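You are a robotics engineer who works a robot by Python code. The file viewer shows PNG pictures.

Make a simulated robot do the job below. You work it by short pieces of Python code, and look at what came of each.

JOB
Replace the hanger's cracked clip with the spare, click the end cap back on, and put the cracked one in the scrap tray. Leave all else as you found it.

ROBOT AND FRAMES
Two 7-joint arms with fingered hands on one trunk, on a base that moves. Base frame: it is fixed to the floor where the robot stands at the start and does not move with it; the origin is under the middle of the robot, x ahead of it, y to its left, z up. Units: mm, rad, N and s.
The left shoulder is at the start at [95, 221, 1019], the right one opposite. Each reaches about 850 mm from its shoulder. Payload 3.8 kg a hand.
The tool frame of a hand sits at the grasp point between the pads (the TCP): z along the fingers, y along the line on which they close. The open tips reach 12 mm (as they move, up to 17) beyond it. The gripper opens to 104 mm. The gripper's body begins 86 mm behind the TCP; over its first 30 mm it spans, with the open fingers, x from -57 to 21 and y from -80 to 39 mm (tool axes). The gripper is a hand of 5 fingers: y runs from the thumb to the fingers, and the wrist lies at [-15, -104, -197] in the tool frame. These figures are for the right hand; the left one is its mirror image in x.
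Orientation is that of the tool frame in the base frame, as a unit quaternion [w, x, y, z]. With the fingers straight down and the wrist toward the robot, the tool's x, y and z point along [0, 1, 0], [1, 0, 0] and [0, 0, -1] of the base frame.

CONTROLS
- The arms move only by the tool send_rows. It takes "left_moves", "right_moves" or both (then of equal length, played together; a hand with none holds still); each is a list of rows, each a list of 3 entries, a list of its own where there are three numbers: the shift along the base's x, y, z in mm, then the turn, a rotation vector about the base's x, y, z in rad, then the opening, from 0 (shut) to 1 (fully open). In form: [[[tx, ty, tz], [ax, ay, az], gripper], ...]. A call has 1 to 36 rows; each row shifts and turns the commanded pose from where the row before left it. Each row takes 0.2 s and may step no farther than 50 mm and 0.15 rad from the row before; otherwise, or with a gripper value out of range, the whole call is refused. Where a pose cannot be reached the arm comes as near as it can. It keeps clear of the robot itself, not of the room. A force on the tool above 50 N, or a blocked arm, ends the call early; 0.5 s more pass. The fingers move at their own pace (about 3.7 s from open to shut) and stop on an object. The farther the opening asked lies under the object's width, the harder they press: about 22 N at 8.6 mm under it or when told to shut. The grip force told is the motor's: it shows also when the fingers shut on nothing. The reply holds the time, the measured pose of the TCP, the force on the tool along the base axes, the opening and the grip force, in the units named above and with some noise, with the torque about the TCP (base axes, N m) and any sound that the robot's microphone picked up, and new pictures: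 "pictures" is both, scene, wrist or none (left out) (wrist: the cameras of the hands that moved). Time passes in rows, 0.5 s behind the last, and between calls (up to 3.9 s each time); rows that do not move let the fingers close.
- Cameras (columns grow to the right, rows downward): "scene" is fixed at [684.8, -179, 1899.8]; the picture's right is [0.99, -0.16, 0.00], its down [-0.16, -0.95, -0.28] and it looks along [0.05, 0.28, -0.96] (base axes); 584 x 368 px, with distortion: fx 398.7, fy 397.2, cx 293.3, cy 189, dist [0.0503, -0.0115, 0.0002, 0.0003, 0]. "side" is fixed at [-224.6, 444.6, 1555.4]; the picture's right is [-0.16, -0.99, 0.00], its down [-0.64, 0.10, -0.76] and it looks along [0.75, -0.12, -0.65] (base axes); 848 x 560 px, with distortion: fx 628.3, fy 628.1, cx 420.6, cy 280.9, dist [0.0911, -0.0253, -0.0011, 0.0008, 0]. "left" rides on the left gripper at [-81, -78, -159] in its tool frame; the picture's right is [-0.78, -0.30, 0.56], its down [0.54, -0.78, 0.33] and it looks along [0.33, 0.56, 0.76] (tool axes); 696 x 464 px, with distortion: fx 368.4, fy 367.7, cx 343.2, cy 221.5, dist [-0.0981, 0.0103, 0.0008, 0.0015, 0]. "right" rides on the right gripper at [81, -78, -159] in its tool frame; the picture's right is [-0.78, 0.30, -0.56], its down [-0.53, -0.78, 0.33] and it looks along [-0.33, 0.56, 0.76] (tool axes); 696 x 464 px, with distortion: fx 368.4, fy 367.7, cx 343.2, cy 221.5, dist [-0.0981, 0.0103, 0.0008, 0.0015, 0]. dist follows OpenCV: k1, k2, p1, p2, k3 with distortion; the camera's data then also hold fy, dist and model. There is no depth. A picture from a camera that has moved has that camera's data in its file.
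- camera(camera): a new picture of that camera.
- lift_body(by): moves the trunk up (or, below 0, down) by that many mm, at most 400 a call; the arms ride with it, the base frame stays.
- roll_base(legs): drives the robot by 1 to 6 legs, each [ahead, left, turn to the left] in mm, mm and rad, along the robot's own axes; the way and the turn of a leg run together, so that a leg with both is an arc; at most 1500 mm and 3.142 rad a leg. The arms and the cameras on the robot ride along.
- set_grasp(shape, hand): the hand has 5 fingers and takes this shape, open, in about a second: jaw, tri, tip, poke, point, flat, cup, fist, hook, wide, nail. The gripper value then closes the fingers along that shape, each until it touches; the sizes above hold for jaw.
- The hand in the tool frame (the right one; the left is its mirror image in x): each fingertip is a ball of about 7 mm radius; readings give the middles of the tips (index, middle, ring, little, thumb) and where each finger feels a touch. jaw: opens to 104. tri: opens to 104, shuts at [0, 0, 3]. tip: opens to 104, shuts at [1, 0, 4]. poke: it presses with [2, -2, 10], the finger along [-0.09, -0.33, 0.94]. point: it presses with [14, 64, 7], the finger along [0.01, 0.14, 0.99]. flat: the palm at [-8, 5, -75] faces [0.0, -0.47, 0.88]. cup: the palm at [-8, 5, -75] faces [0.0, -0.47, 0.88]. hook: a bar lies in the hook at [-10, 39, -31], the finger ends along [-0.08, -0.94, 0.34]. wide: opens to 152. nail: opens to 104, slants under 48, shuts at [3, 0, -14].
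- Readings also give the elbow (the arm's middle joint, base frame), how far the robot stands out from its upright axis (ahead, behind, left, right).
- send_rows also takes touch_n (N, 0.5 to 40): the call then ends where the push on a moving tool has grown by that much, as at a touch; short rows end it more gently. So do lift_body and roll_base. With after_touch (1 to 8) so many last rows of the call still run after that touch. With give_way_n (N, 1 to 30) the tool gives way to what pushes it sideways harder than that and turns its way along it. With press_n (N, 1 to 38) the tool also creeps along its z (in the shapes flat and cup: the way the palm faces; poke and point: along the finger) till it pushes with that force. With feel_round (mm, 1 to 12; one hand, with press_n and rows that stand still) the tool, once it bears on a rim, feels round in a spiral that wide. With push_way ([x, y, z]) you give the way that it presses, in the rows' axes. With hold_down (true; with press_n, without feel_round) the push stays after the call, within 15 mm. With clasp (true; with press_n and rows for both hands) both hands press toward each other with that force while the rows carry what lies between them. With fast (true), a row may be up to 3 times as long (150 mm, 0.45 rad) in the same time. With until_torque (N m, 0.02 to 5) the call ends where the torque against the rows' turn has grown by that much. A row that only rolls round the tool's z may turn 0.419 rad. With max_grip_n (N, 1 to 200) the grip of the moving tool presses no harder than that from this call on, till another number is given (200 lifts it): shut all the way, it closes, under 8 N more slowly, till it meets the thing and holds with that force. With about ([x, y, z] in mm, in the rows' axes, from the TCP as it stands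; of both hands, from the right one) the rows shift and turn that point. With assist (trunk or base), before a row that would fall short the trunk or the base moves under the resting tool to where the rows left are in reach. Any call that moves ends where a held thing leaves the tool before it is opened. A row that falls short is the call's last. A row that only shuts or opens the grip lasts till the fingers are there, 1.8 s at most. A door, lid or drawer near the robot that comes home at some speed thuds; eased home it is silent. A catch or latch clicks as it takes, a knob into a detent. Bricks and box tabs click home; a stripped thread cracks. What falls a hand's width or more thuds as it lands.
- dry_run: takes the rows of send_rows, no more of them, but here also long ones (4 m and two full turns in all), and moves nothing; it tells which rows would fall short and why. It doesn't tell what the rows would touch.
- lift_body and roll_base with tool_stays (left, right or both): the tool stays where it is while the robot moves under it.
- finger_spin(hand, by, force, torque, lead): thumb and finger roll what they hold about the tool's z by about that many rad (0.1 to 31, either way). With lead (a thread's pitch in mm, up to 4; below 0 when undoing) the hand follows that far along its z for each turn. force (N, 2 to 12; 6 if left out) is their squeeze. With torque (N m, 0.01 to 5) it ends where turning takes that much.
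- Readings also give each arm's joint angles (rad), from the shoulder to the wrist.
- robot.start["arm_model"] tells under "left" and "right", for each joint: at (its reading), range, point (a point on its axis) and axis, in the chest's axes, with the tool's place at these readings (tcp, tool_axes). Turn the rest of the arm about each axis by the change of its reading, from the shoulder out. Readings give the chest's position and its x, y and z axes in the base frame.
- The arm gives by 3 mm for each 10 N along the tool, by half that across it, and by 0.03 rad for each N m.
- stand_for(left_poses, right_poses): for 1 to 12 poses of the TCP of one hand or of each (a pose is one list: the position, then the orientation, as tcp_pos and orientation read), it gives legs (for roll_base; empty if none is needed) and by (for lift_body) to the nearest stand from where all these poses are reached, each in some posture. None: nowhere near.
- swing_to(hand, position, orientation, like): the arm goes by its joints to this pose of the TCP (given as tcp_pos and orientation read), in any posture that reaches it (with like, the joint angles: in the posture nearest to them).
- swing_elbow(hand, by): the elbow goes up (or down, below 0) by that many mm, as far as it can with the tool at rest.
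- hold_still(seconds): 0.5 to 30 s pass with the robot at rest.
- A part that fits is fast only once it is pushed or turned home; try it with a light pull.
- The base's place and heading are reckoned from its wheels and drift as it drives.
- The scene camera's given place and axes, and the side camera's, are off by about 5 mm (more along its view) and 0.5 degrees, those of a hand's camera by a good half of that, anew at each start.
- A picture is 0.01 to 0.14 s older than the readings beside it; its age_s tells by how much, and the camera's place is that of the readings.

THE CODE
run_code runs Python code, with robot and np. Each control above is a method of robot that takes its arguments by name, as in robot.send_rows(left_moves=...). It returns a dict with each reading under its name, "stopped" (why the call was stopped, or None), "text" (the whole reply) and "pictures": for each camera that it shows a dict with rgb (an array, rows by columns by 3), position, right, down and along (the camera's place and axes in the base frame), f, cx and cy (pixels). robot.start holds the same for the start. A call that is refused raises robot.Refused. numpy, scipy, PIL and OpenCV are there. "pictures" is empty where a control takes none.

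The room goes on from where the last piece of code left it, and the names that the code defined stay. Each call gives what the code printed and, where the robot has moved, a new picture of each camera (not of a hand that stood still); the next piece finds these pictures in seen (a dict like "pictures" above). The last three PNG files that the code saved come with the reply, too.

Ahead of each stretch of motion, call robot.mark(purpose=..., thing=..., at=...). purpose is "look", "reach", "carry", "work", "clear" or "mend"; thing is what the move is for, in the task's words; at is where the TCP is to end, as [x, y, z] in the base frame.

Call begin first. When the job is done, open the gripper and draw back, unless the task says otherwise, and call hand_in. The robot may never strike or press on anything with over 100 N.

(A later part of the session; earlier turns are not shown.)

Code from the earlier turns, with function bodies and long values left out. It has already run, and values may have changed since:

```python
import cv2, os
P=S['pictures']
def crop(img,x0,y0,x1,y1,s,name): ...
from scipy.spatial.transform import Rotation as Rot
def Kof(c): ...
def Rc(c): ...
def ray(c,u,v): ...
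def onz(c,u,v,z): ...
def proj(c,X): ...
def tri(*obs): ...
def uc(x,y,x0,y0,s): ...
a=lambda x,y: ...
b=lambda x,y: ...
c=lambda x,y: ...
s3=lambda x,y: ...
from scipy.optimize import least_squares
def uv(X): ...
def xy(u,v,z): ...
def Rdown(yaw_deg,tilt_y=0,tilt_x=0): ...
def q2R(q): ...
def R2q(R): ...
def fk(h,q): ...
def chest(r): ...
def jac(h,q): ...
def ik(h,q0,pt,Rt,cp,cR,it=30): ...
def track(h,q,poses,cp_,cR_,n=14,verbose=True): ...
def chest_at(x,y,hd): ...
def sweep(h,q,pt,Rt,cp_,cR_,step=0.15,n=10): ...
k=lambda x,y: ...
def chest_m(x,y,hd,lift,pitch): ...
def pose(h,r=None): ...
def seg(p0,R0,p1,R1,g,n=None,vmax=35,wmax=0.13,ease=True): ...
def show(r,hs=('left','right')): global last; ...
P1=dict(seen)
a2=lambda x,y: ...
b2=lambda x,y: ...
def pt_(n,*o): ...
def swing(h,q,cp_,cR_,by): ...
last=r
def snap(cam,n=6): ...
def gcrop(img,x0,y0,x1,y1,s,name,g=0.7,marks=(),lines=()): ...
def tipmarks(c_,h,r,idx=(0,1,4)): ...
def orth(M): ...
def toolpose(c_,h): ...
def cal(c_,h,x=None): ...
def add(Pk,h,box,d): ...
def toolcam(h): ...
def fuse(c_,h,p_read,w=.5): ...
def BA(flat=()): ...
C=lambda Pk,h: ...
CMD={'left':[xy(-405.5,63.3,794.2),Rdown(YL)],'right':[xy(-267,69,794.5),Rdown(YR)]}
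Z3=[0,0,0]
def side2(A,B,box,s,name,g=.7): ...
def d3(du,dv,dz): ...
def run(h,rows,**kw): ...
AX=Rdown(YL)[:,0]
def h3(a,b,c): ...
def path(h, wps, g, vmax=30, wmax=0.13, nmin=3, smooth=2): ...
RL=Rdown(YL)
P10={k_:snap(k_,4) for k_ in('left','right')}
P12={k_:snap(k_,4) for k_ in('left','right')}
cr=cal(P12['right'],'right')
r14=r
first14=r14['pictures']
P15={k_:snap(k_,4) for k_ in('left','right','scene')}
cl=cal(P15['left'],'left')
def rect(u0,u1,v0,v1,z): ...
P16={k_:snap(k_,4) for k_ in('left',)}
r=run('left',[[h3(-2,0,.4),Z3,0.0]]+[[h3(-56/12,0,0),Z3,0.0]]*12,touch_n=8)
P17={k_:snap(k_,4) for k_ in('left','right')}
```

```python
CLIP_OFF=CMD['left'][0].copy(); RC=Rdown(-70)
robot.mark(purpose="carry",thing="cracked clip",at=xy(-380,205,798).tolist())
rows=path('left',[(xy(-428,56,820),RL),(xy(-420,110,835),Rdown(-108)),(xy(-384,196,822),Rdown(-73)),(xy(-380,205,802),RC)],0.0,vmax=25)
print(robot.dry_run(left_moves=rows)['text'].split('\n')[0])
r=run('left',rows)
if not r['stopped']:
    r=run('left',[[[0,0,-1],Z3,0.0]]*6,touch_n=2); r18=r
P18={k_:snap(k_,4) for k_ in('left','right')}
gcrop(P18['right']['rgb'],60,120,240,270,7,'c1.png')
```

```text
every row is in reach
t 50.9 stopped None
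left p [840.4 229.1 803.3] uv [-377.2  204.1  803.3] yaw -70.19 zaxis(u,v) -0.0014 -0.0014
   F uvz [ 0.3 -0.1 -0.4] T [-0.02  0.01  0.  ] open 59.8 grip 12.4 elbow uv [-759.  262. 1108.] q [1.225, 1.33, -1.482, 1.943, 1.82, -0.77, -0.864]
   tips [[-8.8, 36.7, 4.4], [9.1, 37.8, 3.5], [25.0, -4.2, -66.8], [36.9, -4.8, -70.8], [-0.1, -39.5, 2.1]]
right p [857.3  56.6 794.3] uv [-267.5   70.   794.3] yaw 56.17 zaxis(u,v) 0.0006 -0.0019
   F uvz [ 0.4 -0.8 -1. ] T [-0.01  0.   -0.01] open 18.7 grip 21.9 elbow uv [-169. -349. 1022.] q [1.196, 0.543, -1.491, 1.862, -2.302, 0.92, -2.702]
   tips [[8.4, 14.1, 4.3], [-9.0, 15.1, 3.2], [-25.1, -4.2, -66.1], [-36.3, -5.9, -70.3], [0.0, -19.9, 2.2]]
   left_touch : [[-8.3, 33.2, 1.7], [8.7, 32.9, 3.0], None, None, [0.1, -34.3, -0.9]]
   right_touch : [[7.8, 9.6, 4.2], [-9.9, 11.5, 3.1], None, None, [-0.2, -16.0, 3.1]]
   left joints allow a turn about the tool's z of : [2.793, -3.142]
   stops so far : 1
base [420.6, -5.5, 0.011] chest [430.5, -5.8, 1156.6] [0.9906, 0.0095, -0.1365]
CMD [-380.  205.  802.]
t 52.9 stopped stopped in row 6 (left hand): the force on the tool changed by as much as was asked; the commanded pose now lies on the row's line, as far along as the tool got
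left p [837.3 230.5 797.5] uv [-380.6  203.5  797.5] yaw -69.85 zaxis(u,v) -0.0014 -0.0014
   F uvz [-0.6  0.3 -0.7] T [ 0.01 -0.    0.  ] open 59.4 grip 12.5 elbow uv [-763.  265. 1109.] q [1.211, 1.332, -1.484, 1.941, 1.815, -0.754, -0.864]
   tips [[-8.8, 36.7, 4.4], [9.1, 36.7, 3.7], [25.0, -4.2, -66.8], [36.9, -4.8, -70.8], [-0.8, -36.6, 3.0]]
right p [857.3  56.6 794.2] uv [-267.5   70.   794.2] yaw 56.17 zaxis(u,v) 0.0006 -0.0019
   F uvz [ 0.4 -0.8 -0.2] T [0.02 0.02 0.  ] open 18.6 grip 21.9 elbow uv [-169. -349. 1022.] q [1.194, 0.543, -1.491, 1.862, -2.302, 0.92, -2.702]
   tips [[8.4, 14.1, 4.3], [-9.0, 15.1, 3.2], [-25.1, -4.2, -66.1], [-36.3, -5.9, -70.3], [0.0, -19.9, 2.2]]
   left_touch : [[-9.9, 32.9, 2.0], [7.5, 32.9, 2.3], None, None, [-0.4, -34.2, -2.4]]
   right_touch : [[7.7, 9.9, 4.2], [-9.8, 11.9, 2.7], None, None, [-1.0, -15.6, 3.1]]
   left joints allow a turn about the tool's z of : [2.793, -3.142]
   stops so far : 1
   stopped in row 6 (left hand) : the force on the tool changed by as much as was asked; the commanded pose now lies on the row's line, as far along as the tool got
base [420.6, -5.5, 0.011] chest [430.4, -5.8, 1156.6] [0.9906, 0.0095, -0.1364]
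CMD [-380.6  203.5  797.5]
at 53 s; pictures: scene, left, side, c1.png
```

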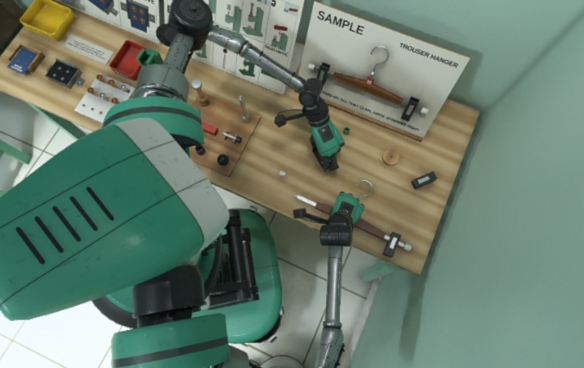

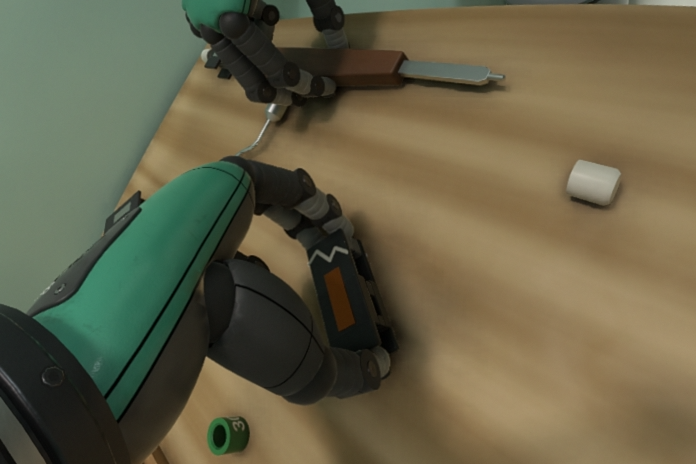

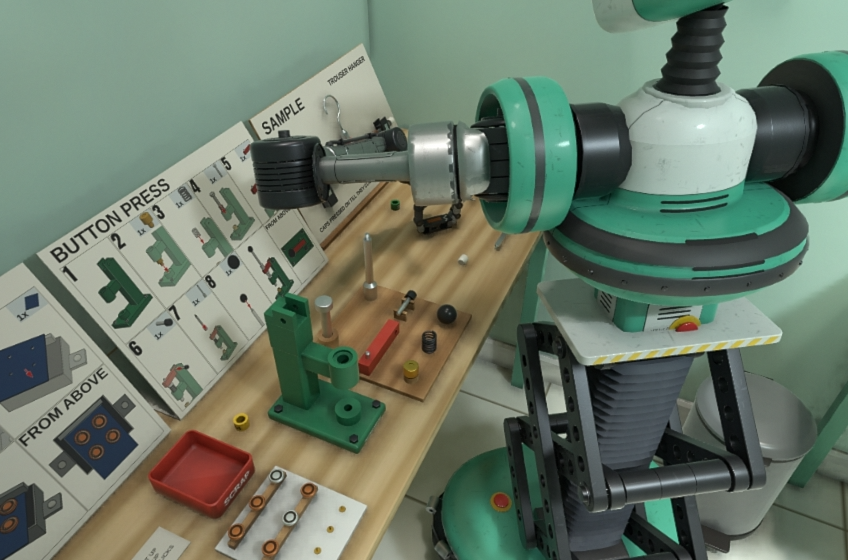

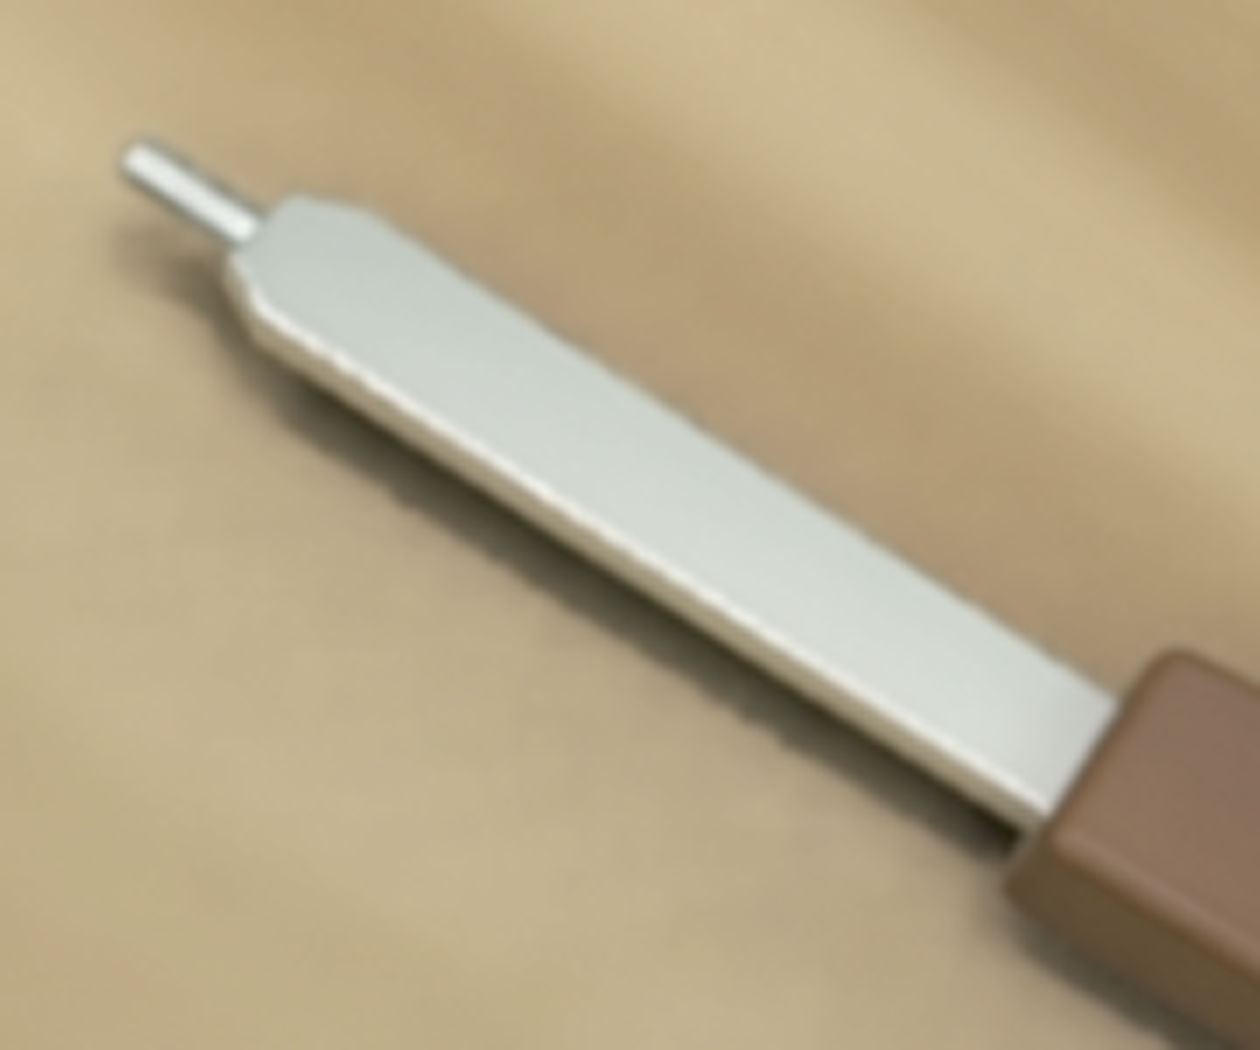

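```python
for c_,box,ps in[(P1['scene'],(400,160,20),[(372,440),(578,348)]),(P1['side'],(420,130,12),[(497,222),(568,300)]),(P1['side'],(420,130,12),[(448,180),(595,335)])]:
    A,B=[onz(c_,*uc(*p_,*box),800.5) for p_ in ps]; d=B-A; print(np.degrees(np.arctan(d[1]/d[0])),uv((A+B)/2))
print('pin',[ (np.round(uv(t[0]),1),t[1]) for t in [tri((cal(P18['right'],'right'),*uc(130,153,60,120,7)),(cal(P18['left'],'left'),505,77.5))]])
CMD['left']=[(np.array(r18['left_tcp_pos'])+toolpose(P18['left'],'left')[0])/2,RC]; CRACK=CMD['left'][0].copy()
robot.mark(purpose="clear",thing="cracked clip",at=xy(-375,207,830).tolist())
r=run('left',[[Z3,Z3,0.92]])
SP=xy(-81.5,259.5,0)+4*np.array([np.cos(.28),np.sin(.28),0]); RS=Rdown(16)
rows=path('left',[(xy(-378,206,826),RC),(xy(-320,232,855),Rdown(-52)),(xy(-150,255,860),Rdown(2)),(SP+[0,0,828],RS)],0.95,vmax=30)
t=robot.dry_run(left_moves=rows)['text'].split('\n')[0]; print(t)
if not r['stopped'] and 'every row' in t and 'left_touch' not in r:
    robot.mark(purpose="reach",thing="spare clip",at=(SP+[0,0,798]).tolist())
    r=run('left',rows); r19=r
    P19={k_:snap(k_,4) for k_ in('left','right')}
    gcrop(P19['left']['rgb'],280,190,450,440,5,'c1.png')
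```

```text
15.011994961604374 [-83.623 252.944 800.5  ]
12.35107671882045 [-77.177 270.512 800.5  ]
13.308393731467927 [-76.473 273.394 800.5  ]
pin [(array([-404.2,   65.7,  789.7]), [0.6, 0.6])]
t 54.6 stopped None
left p [837.3 230.5 797.5] uv [-380.6  203.5  797.5] yaw -69.85 zaxis(u,v) -0.0014 -0.0014
   F uvz [0.7 0.  0. ] T [ 0.01 -0.02  0.01] open 96.2 grip 0.1 elbow uv [-763.  265. 1109.] q [1.211, 1.332, -1.484, 1.941, 1.813, -0.754, -0.864]
   tips [[-9.5, 55.6, 4.1], [9.2, 54.1, 4.1], [25.1, -8.4, -56.6], [36.6, -8.0, -62.1], [0.0, -55.7, 2.5]]
right p [857.3  56.6 794.1] uv [-267.5   70.   794.1] yaw 56.17 zaxis(u,v) 0.0006 -0.0019
   F uvz [-0.4 -0.1 -0.2] T [-0.    0.02  0.02] open 18.6 grip 22.1 elbow uv [-169. -349. 1022.] q [1.194, 0.543, -1.491, 1.862, -2.302, 0.92, -2.702]
   tips [[8.4, 14.1, 4.3], [-9.0, 15.1, 3.2], [-25.1, -4.2, -66.1], [-36.3, -5.9, -70.3], [0.0, -19.9, 2.2]]
   left_mean force : [-0.14, -0.26, -0.07]
   right_mean force : [-0.21, -0.2, 0.15]
   right_touch : [[8.6, 9.2, 4.4], [-10.1, 11.9, 3.5], None, None, [-0.8, -16.0, 3.5]]
   left joints allow a turn about the tool's z of : [2.793, -3.142]
   stops so far : 1
base [420.6, -5.5, 0.011] chest [430.4, -5.8, 1156.6] [0.9906, 0.0095, -0.1364]
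CMD [-380.2  204.   797.7]
every row is in reach
t 58.2 stopped None
left p [1119.7  113.3  827.7] uv [-80.6 262.7 827.7] yaw 16.10 zaxis(u,v) 0.0019 -0.0021
   F uvz [1.2 0.7 1. ] T [-0.02 -0.01  0.02] open 98.0 grip 0.1 elbow uv [-482.  194. 1074.] q [1.415, 0.298, -1.45, 0.979, 0.745, -1.105, 1.126]
   tips [[-9.5, 55.6, 4.1], [9.0, 55.8, 4.0], [25.5, -7.2, -57.1], [36.6, -8.0, -62.1], [0.1, -56.2, 3.2]]
right p [857.3  56.7 794.2] uv [-267.5   70.   794.2] yaw 56.17 zaxis(u,v) 0.0006 -0.0019
   F uvz [-0.9  0.2  0.8] T [-0.01  0.04 -0.02] open 18.6 grip 21.4 elbow uv [-168. -350. 1025.] q [1.194, 0.541, -1.492, 1.861, -2.304, 0.916, -2.704]
   tips [[8.4, 14.1, 4.3], [-9.0, 15.1, 3.2], [-25.1, -4.2, -66.1], [-36.3, -5.9, -70.3], [0.0, -19.9, 2.2]]
   right_touch : [[7.8, 10.2, 3.7], [-10.1, 11.7, 2.8], None, None, [-0.7, -16.5, 2.9]]
   left joints allow a turn about the tool's z of : [1.222, -0.698]
   stops so far : 1
base [420.6, -5.5, 0.011] chest [430.1, -5.7, 1157.4] [0.9907, 0.0096, -0.1354]
CMD [-78.9 262.6 828. ]
at 58 s; pictures: scene, left, side, c1.png
```

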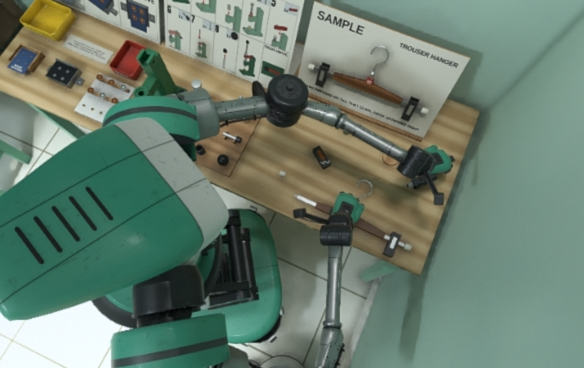

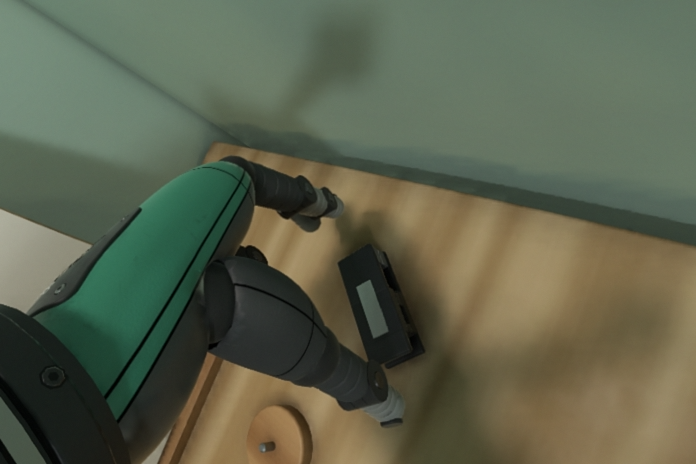

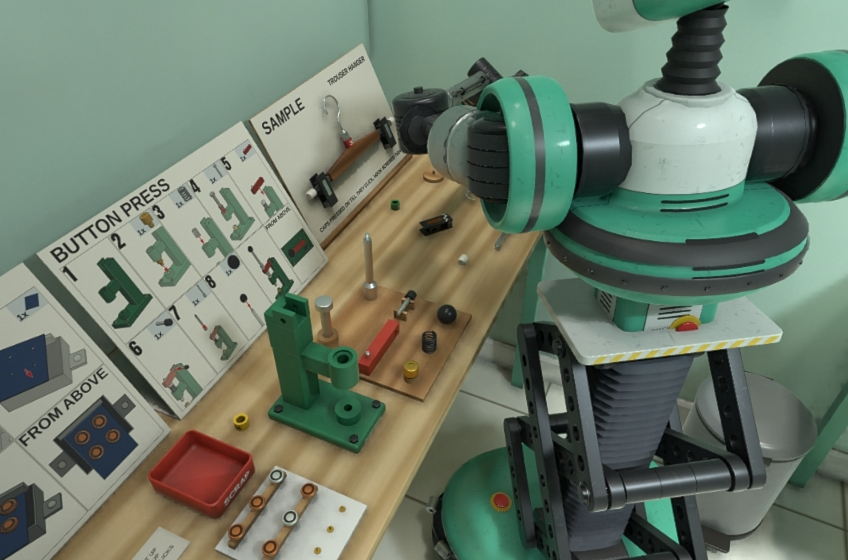

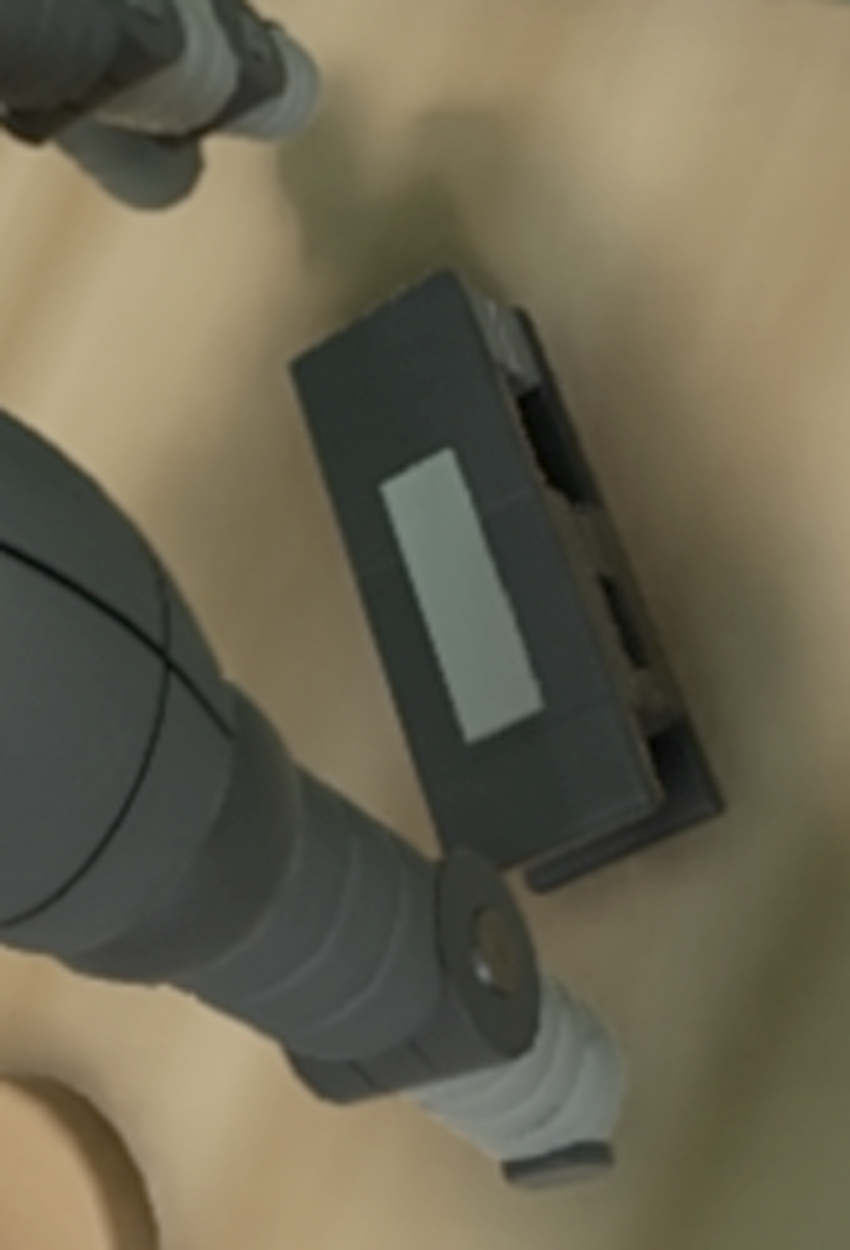

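```python
from scipy.ndimage import map_coordinates, gaussian_filter
TC=cal(toolcam('left'),'left')
def edgepts(img,p0,nrm,rng=2.5):
    g=np.sqrt(img.astype(float)); s=np.arange(-rng-.5,rng+.51,.1); out=[];w=[]
    for p_,n_ in zip(p0,nrm):
        xs=p_[None]+s[:,None]*n_[None]; t=np.array([-n_[1],n_[0]])
        prof=np.mean([[map_coordinates(g[...,ch],[xs[:,1]+k_*t[1],xs[:,0]+k_*t[0]],order=1) for ch in range(3)] for k_ in(-1,0,1)],0)
        d=np.linalg.norm(prof[:,10:]-prof[:,:-10],axis=0); ss=s[5:-5]; i=d.argmax(); m=(abs(ss-ss[i])<1.0); ww=np.clip(d[m]-.6*d[i],0,None)
        out.append(p_+n_*(ww@ss[m]/ww.sum())); w.append(d[i])
    return np.array(out),np.array(w)
def box_segs():
    z=-10.6; st=[(-4.8,-8.3,z),(4.8,-8.3,z),(4.8,24.4,z),(-4.8,24.4,z)]
    sg=[(st[0],st[1],4),(st[1],st[2],10),(st[2],st[3],4),(st[3],st[0],10)]
    sg+=[((12,-5,-10),(12,28,-10),10),((-12,-20,10),(-12,44,10),14),((-11.5,-22,10),(-3,-22,10),4)]
    return sg
def fitsegs(c_,img,segs,x0,free=(0,1,2,3,4,5),prior=None,rngs=(3,2,1.5)):
    A=np.concatenate([np.array(a)+np.linspace(.12,.88,n)[:,None]*(np.array(b)-np.array(a)) for a,b,n in segs]); Dd=np.concatenate([[np.array(b,float)-np.array(a)]*n for a,b,n in segs]); Dd/=np.linalg.norm(Dd,axis=1)[:,None]
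    T=lambda x,Pp:Rot.from_rotvec(x[3:]).apply(Pp)+x[:3]; x=np.array(x0,float); free=list(free)
    for rg in rngs:
        p0=proj(c_,T(x,A)); t=proj(c_,T(x,A+Dd*.1))-p0; t/=np.linalg.norm(t,axis=1)[:,None]; n_=np.c_[-t[:,1],t[:,0]]
        e,w=edgepts(img,p0,n_,rg)
        def res(y):
            xx=x.copy(); xx[free]=y; rr=((proj(c_,T(xx,A))-e)*n_).sum(1)/.25
            return np.r_[rr,(xx-np.array(x0))/prior] if prior is not None else rr
        s=least_squares(res,x[free],loss='soft_l1',x_scale='jac'); x[free]=s.x
    return x,np.sqrt(np.mean(s.fun**2))*.25,e,[proj(c_,T(x,np.array([a,b],float))) for a,b,n in segs]
def initclip(px,zt):
    Q=np.array([onz(TC,*p_,zt) for p_ in px]); d=(Q[0]+Q[1]-Q[2]-Q[3]); a_=np.arctan2(-d[0],d[1]); m=Q.mean(0)-8.05*d/np.linalg.norm(d)
    return [m[0],m[1],zt+10.6,0,0,a_]
def rep(n,x,rms): print(n,np.round(x[:3],2),'deg',np.round(np.degrees(x[3:]),2),'rms %.2f'%rms)
ref=[uc(*p_,280,190,5) for p_ in [(228,432),(303,387),(402,668),(318,715)]]
x0=initclip(ref,-1.8)
for n,Pk in(('15',P15),('16',P16),('17',P17)):
    xi=x0 if n!='15' else initclip([uc(*p_,280,190,5) for p_ in [(244,440),(321,394),(420,676),(337,722)]],-.9)
    x,rms,e,L=fitsegs(TC,Pk['left']['rgb'],box_segs(),xi); rep(n,x,rms)
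    x,rms,e,L=fitsegs(TC,Pk['left']['rgb'],box_segs(),xi,free=(0,1,5)); rep(n+' flat',x,rms)
gcrop(P17['left']['rgb'],280,190,450,410,5,'c1.png',marks=e,lines=L)
tp=toolpose(P19['left'],'left')[0]; print(uv(tp))
x1=initclip([uc(*p_,280,190,5) for p_ in [(379,486),(451,446),(546,706),(467,746)]],(tp[2]+827.7)/2-800.6)
x,rms,e,L=fitsegs(TC,P19['left']['rgb'],box_segs(),x1); rep('spare',x,rms)
xs,rms,e,L=fitsegs(TC,P19['left']['rgb'],box_segs(),x1,free=(0,1,5)); rep('spare flat',xs,rms)
gcrop(P19['left']['rgb'],280,190,450,410,5,'c2.png',marks=e,lines=L)
```

```text
15 [ -0.83 -14.3    5.08] deg [-2.05 -0.69  0.8 ] rms 0.51
15 flat [  1.82 -13.07   9.7 ] deg [0.   0.   0.68] rms 0.75
16 [ -0.08 -13.54   3.25] deg [-1.   -0.66  0.85] rms 0.53
16 flat [  3.45 -11.69   8.8 ] deg [0.   0.   2.56] rms 0.73
17 [ -0.4  -13.95   2.63] deg [-0.52 -1.8   0.77] rms 0.49
17 flat [  3.38 -11.84   8.8 ] deg [0. 0. 2.] rms 0.89
[-79.746 262.287 827.045]
spare [ -1.59 -14.77  29.55] deg [-2.06 -0.51  2.01] rms 0.45
spare flat [  1.87 -12.8   37.37] deg [0.   0.   1.85] rms 0.84
at 58 s; pictures: c1.png, c2.png
```

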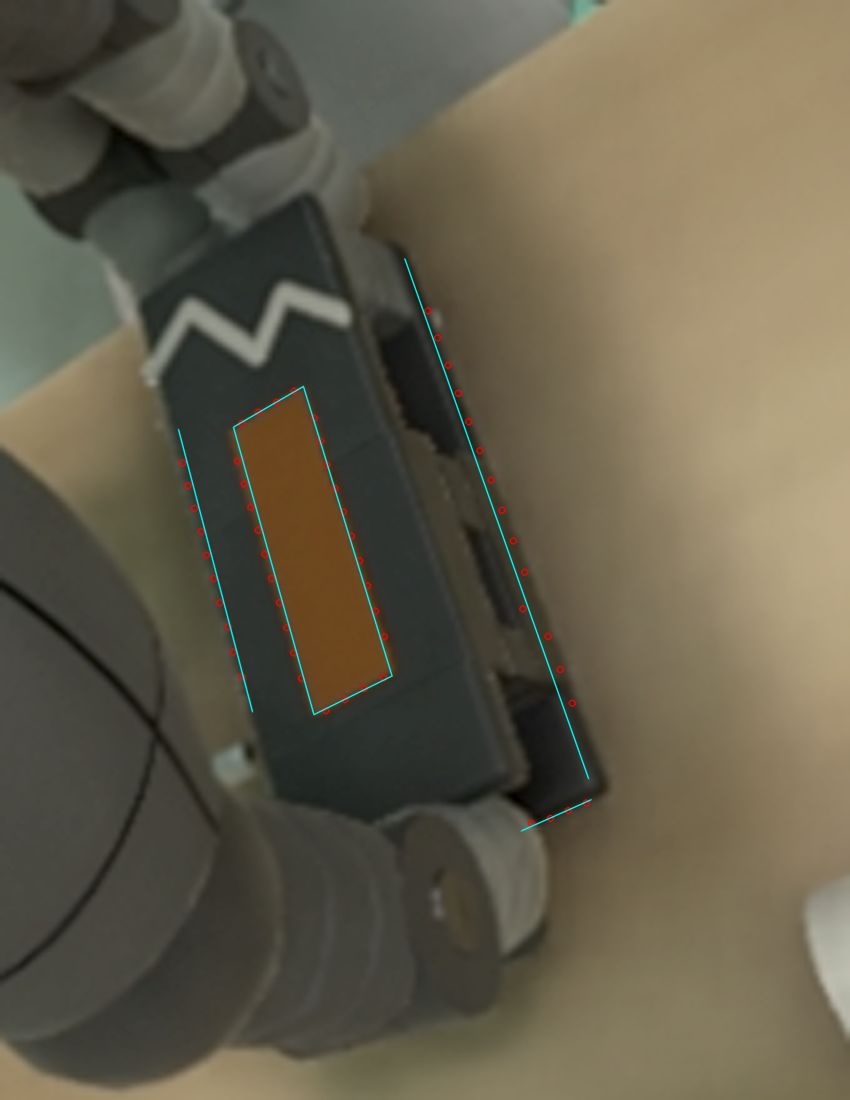

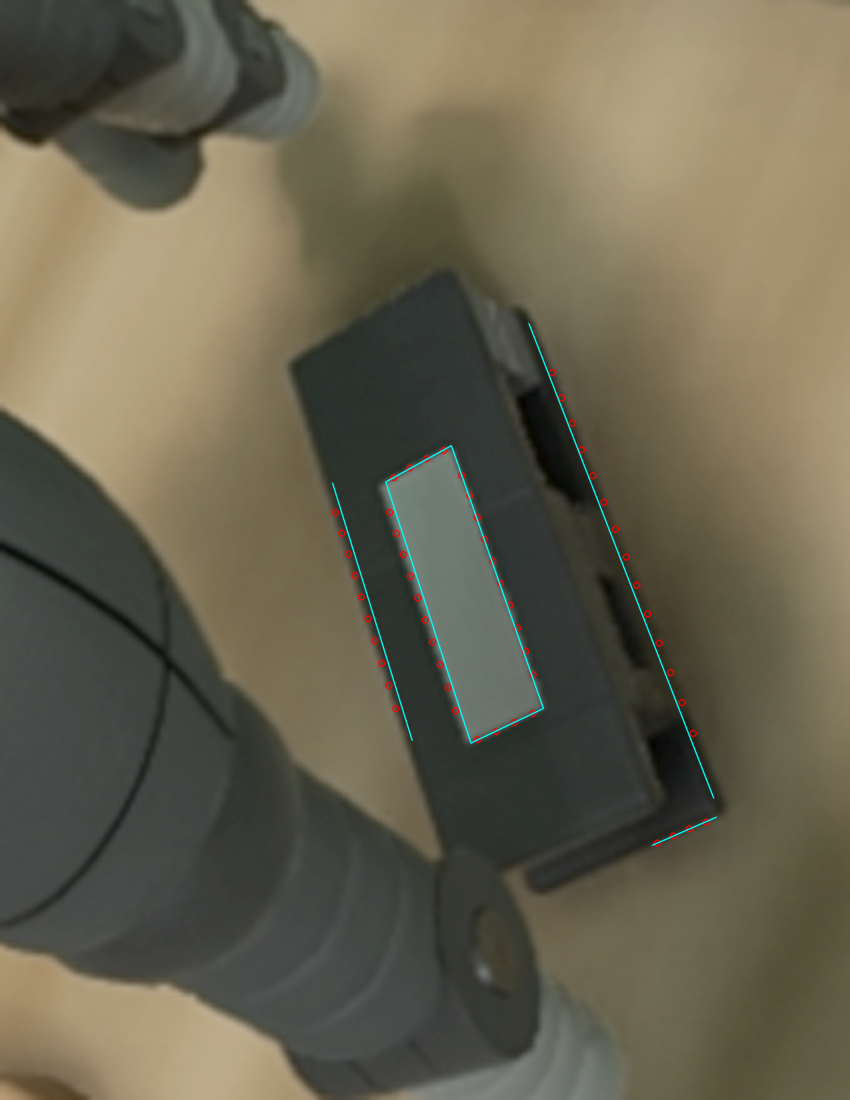

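```python
RS2=Rdown(14.6)
tgt=CMD['left'][0]+RS@np.array([-0.3,-1.3,29.0])
r=run('left',path('left',[(tgt,RS2)],0.9,vmax=10)); r20=r
P20={k_:snap(k_,4) for k_ in('left',)}
def box_segs():
    z=-10.9; w=5.2; st=[(-w,-8.4,z),(w,-8.4,z),(w,24.5,z),(-w,24.5,z)]
    sg=[(st[0],st[1],4),(st[1],st[2],10),(st[2],st[3],4),(st[3],st[0],10)]
    sg+=[((12.5,-5,-10.3),(12.5,28,-10.3),10),((-12.5,-20,10.3),(-12.5,44,10.3),14),((-11.5,-22,10.3),(-3,-22,10.3),4)]
    return sg
for n,Pk in(('15',P15),('16',P16),('17',P17),('20',P20)):
    x,rms,e,L=fitsegs(TC,Pk['left']['rgb'],box_segs(),[2.6,-12.3,9,0,0,.02],rngs=(4,3,2,1.5)); rep(n,x,rms)
if not r['stopped'] and 'left_touch' not in r:
    r=run('left',[[Z3,Z3,0.0]]*5,max_grip_n=12); r21=r
    P21={k_:snap(k_,4) for k_ in('left',)}
    x,rms,e,L=fitsegs(TC,P21['left']['rgb'],box_segs(),[2.6,-12.3,9,0,0,.02],rngs=(4,3,2,1.5)); rep('21',x,rms)
    side2(P20['left'],P21['left'],(280,190,440,410),5,'c1.png')
```

```text
t 60.2 stopped None
left p [1120.4  111.7  799.5] uv [-79.1 261.8 799.5] yaw 15.11 zaxis(u,v) -0.0001 -0.0020
   F uvz [ 0.5 -0.   0. ] T [-0.01 -0.01 -0.02] open 94.5 grip 0.0 elbow uv [-484.  182. 1060.] q [1.375, 0.274, -1.456, 0.92, 0.724, -1.042, 1.11]
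   tips [[-8.0, 52.0, 5.2], [8.3, 54.0, 3.9], [25.5, -7.2, -57.1], [37.0, -7.3, -61.8], [0.1, -54.5, 3.4]]
right p [857.3  56.6 794.1] uv [-267.5   70.   794.1] yaw 56.17 zaxis(u,v) 0.0006 -0.0019
   F uvz [-0.3 -0.4 -0.2] T [ 0.01 -0.    0.01] open 18.6 grip 21.9 elbow uv [-168. -350. 1025.] q [1.194, 0.541, -1.492, 1.861, -2.304, 0.916, -2.704]
   tips [[8.4, 14.1, 4.3], [-9.0, 15.1, 3.2], [-25.1, -4.2, -66.1], [-36.3, -5.9, -70.3], [0.0, -19.9, 2.2]]
   right_touch : [[7.7, 9.4, 4.7], [-9.9, 12.8, 3.5], None, None, [-0.8, -15.3, 3.1]]
   left joints allow a turn about the tool's z of : [1.047, -0.524]
   stops so far : 1
base [420.6, -5.5, 0.011] chest [430.2, -5.8, 1157.4] [0.9907, 0.0095, -0.1355]
CMD [-79.5 261.4 799. ]
15 [  2.23 -12.58  11.12] deg [-0.12 -1.    0.15] rms 0.28
16 [  2.64 -12.02   8.65] deg [ 0.96 -1.23 -0.17] rms 0.29
17 [  2.43 -12.35   8.14] deg [ 1.19 -2.21  0.06] rms 0.19
20 [  1.35 -13.9    9.67] deg [ 0.   -1.22  0.26] rms 0.21
t 62.5 stopped None
left p [1120.5  111.4  799.6] uv [-78.9 261.6 799.6] yaw 14.95 zaxis(u,v) -0.0001 -0.0020
   F uvz [ 0.1 -0.5 -0.7] T [0.02 0.   0.  ] open 68.6 grip 12.2 elbow uv [-482.  183. 1061.] q [1.377, 0.274, -1.456, 0.92, 0.724, -1.042, 1.11]
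   tips [[-8.3, 44.7, 5.9], [9.2, 40.8, 4.5], [25.1, -7.5, -63.3], [36.7, -7.2, -68.9], [-1.2, -34.6, 2.4]]
right p [857.4  56.5 794.1] uv [-267.3   69.9  794.1] yaw 56.17 zaxis(u,v) 0.0006 -0.0019
   F uvz [-0.2 -0.   0.3] T [-0.01  0.02  0.  ] open 18.6 grip 21.5 elbow uv [-168. -350. 1025.] q [1.194, 0.541, -1.492, 1.861, -2.304, 0.916, -2.704]
   tips [[8.4, 14.1, 4.3], [-9.0, 15.1, 3.2], [-25.1, -4.2, -66.1], [-36.3, -5.9, -70.3], [0.0, -19.9, 2.2]]
   left_mean force : [-0.1, 0.12, 0.17]
   left_touch : [[-9.4, 38.1, -1.7], [9.8, 37.1, 3.3], None, None, [-1.2, -29.8, -0.4]]
   right_mean force : [-0.08, -0.08, -0.14]
   right_touch : [[8.2, 10.2, 4.4], [-9.3, 12.5, 3.2], None, None, [-1.7, -15.9, 3.3]]
   left joints allow a turn about the tool's z of : [1.047, -0.524]
   stops so far : 1
base [420.6, -5.5, 0.011] chest [430.3, -5.9, 1157.4] [0.9907, 0.0096, -0.1356]
CMD [-79.5 261.4 799. ]
21 [  0.83 -12.58   8.21] deg [-4.87  0.14  0.35] rms 0.44
at 63 s; pictures: scene, left, side, c1.png
```

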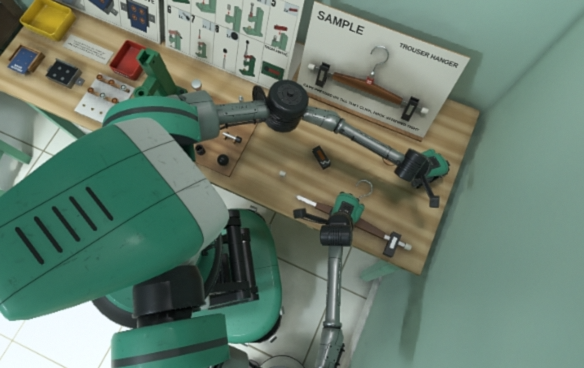

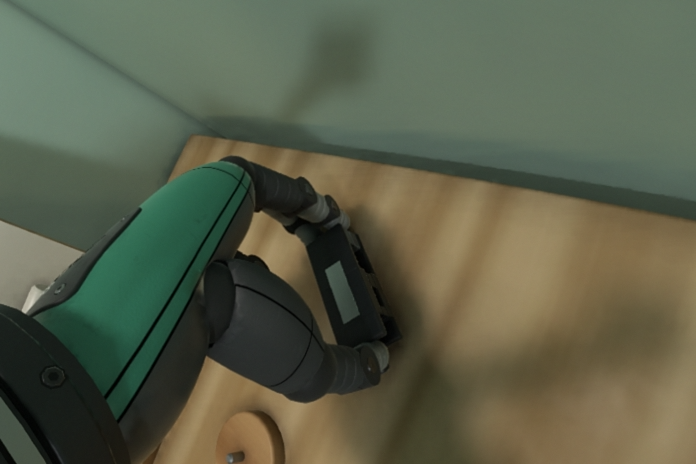

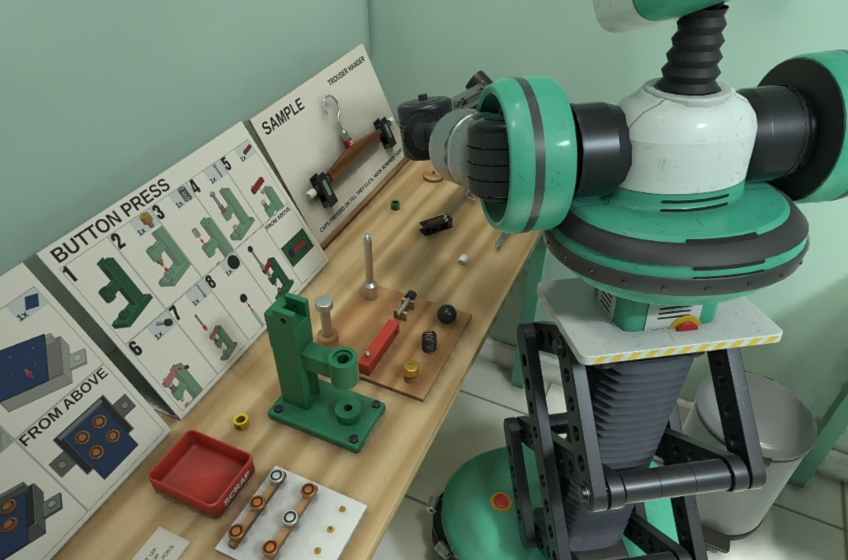

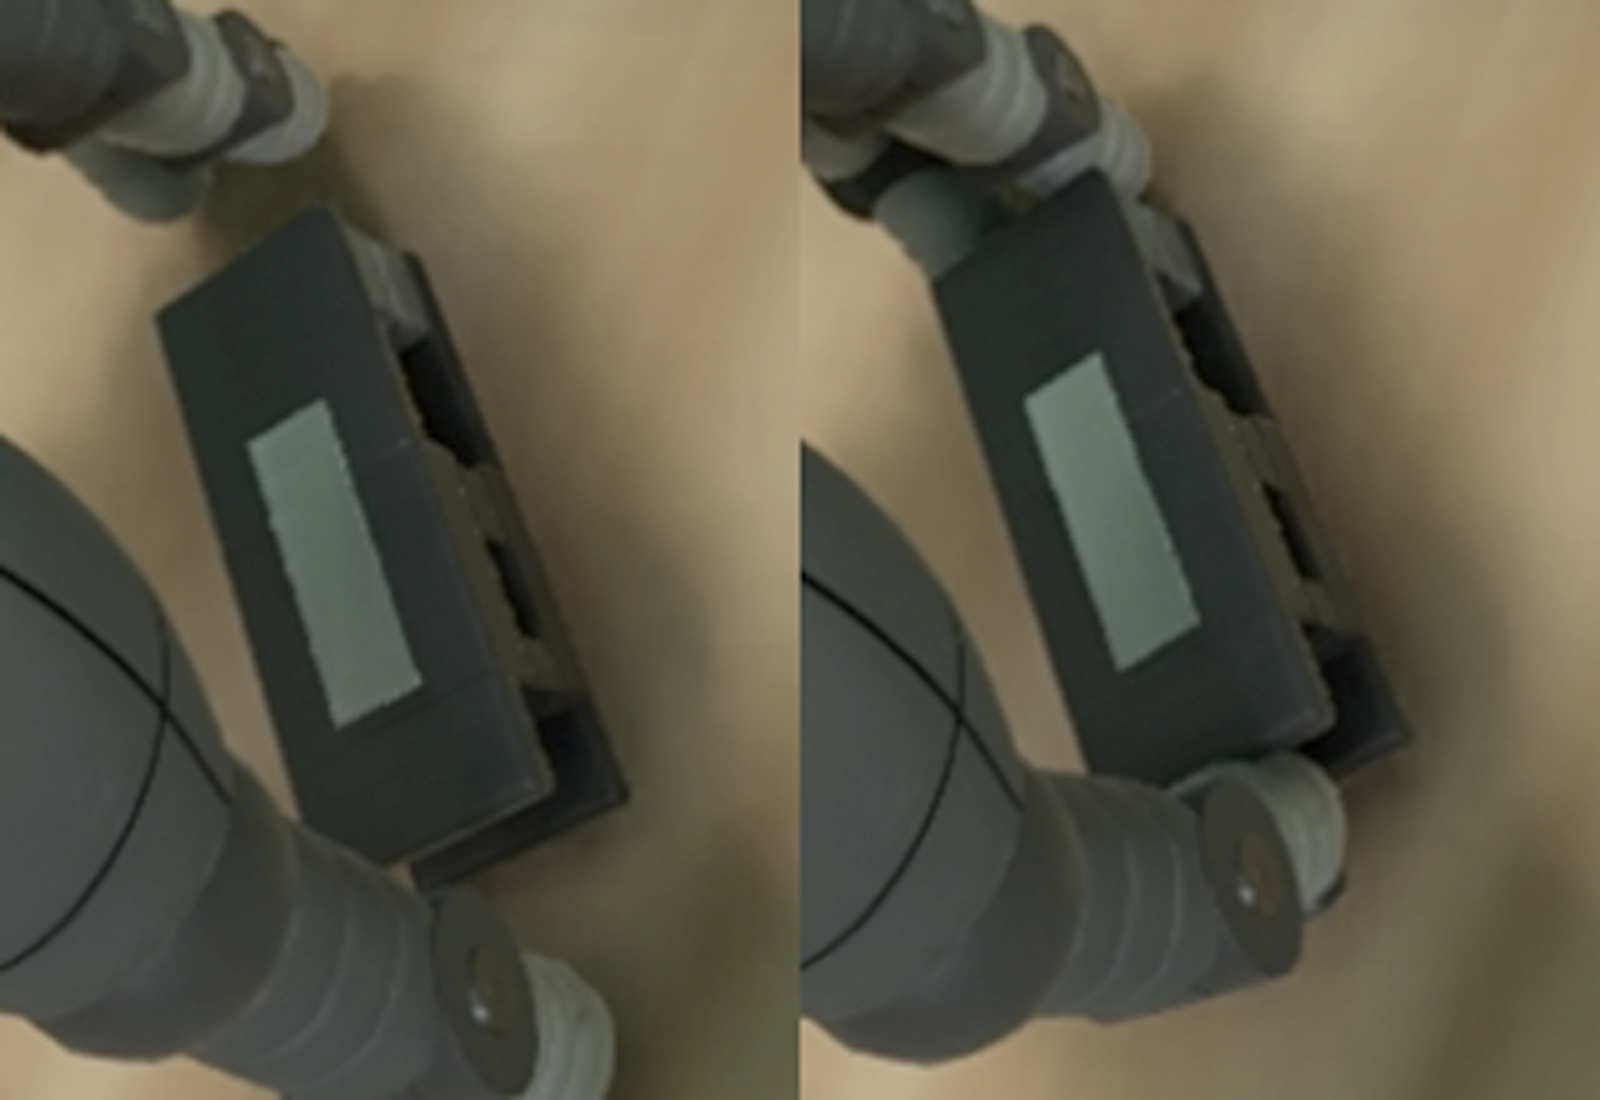

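```python
x21,rms,e,L=fitsegs(TC,P21['left']['rgb'],box_segs(),[0.8,-8.3,9.3,0,0,.02],rngs=(4,3,2,1.5)); rep('21',x21,rms)
P21['right']=snap('right',6)
def shift(A,B,c_,hw=9):
    a_=cv2.cvtColor(A,cv2.COLOR_RGB2GRAY).astype(np.float32); b_=cv2.cvtColor(B,cv2.COLOR_RGB2GRAY).astype(np.float32)
    x0,y0=int(round(c_[0])),int(round(c_[1])); t=a_[y0-hw:y0+hw+1,x0-hw:x0+hw+1]; M=25
    m=cv2.matchTemplate(b_[y0-hw-M:y0+hw+M+1,x0-hw-M:x0+hw+M+1],t,cv2.TM_CCOEFF_NORMED); j,i=np.unravel_index(m.argmax(),m.shape)
    W=np.array([[1,0,x0-hw-M+i],[0,1,y0-hw-M+j]],np.float32)
    cc,W=cv2.findTransformECC(t,b_,W,cv2.MOTION_TRANSLATION,(3,100,1e-6),None,1)
    return np.array([W[0,2]-(x0-hw),W[1,2]-(y0-hw)]),cc
tip12=np.array(uc(135,262,60,120,10)); wood12=np.array([214.,227.])
def pinpos(B):
    s1,c1=shift(P10['right']['rgb'],B['rgb'],tip12+[4,3]); s2,c2=shift(P10['right']['rgb'],B['rgb'],wood12,14)
    T0=onz(cr,*tip12,790.3); W0=onz(cr,*wood12,795)
    f=lambda y:np.r_[proj(cr,T0+d3(y[0],y[1],y[3]))[0]-tip12-s1,proj(cr,W0+d3(y[0],y[2],.78*y[3]))[0]-wood12-s2]
    y=least_squares(f,np.zeros(4)).x; print('du,dv_tip,dv_wood,dz',y,'cc',round(c1,3),round(c2,3),'tip',uv(T0+d3(y[0],y[1],y[3]))); return y
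for Pk in(P12,P18,P19,P21): pinpos(Pk['right'])
robot.mark(purpose="carry",thing="spare clip",at=xy(-428,56,800).tolist())
pre=xy(-427,56.3,801)
rows=path('left',[(CMD['left'][0]+[0,0,30],RS2),(xy(-150,255,858),Rdown(2)),(xy(-320,232,858),Rdown(-52)),(xy(-405,170,850),Rdown(-88)),(xy(-432,80,835),Rdown(-119)),(xy(-433,58,815),RL),(pre,RL)],0.0,vmax=28)
t=robot.dry_run(left_moves=rows)['text'].split('\n')[0]; print(t,len(rows))
if 'every row' in t:
    r=run('left',rows); r22=r
    P22={k_:snap(k_,6) for k_ in('left','right')}
    x22,rms,e,L=fitsegs(TC,P22['left']['rgb'],box_segs(),x21,rngs=(4,3,2,1.5)); rep('22',x22,rms)
    side2(P17['left'],P22['left'],(280,190,510,420),4,'c1.png')
    side2(P17['right'],P22['right'],(20,100,420,380),2,'c2.png')
```

```text
21 [ 0.67 -8.64  7.78] deg [ 1.48 -0.48 -2.8 ] rms 0.28
du,dv_tip,dv_wood,dz [-0.22  -0.201 -0.168 -0.41 ] cc 0.972 0.999 tip [-404.876   61.898  789.89 ]
du,dv_tip,dv_wood,dz [-0.031  3.131  1.595 -0.364] cc 0.977 0.996 tip [-404.687   65.23   789.936]
du,dv_tip,dv_wood,dz [ 0.028  2.867  1.482 -0.27 ] cc 0.977 0.996 tip [-404.628   64.966  790.03 ]
du,dv_tip,dv_wood,dz [ 0.004  2.658  1.358 -0.268] cc 0.98 0.996 tip [-404.652   64.757  790.032]
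every row is in reach 23
t 67.5 stopped None
left p [718.4 135.  804. ] uv [-426.5   58.1  804. ] yaw -123.97 zaxis(u,v) 0.0000 0.0000
   F uvz [ 0.  -0.4 -0.8] T [-0.03  0.01  0.  ] open 66.1 grip 11.6 elbow uv [-714.  268. 1080.] q [1.215, 1.133, -1.508, 2.126, 1.833, -1.148, -1.356]
   tips [[-8.9, 43.3, 6.1], [9.9, 39.9, 3.5], [25.2, -3.8, -65.6], [37.0, -5.5, -69.6], [-1.2, -34.2, 3.1]]
right p [857.3  56.7 794.2] uv [-267.5   70.   794.2] yaw 56.17 zaxis(u,v) 0.0006 -0.0019
   F uvz [-0.3 -0.8  0.1] T [-0.01 -0.01  0.  ] open 18.6 grip 22.1 elbow uv [-168. -352. 1020.] q [1.196, 0.543, -1.491, 1.864, -2.302, 0.92, -2.702]
   tips [[8.4, 14.1, 4.3], [-9.0, 15.1, 3.2], [-25.1, -4.2, -66.1], [-36.3, -5.9, -70.3], [-1.6, -20.1, 2.4]]
   left_touch : [[-8.4, 37.8, -2.2], [9.0, 35.8, 3.5], None, None, [-0.8, -31.5, -1.9]]
   right_touch : [[7.7, 10.4, 3.9], [-9.9, 11.6, 3.6], None, None, [-1.3, -15.8, 2.5]]
   left joints allow a turn about the tool's z of : [2.618, -1.222]
   stops so far : 1
base [420.6, -5.5, 0.011] chest [430.2, -5.3, 1156.3] [0.9905, 0.0096, -0.137]
CMD [-427.    56.3  801. ]
22 [ 0.5  -9.15  5.38] deg [ 4.54 -1.25 -3.28] rms 0.24
at 68 s; pictures: scene, left, side, c1.png, c2.png
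```

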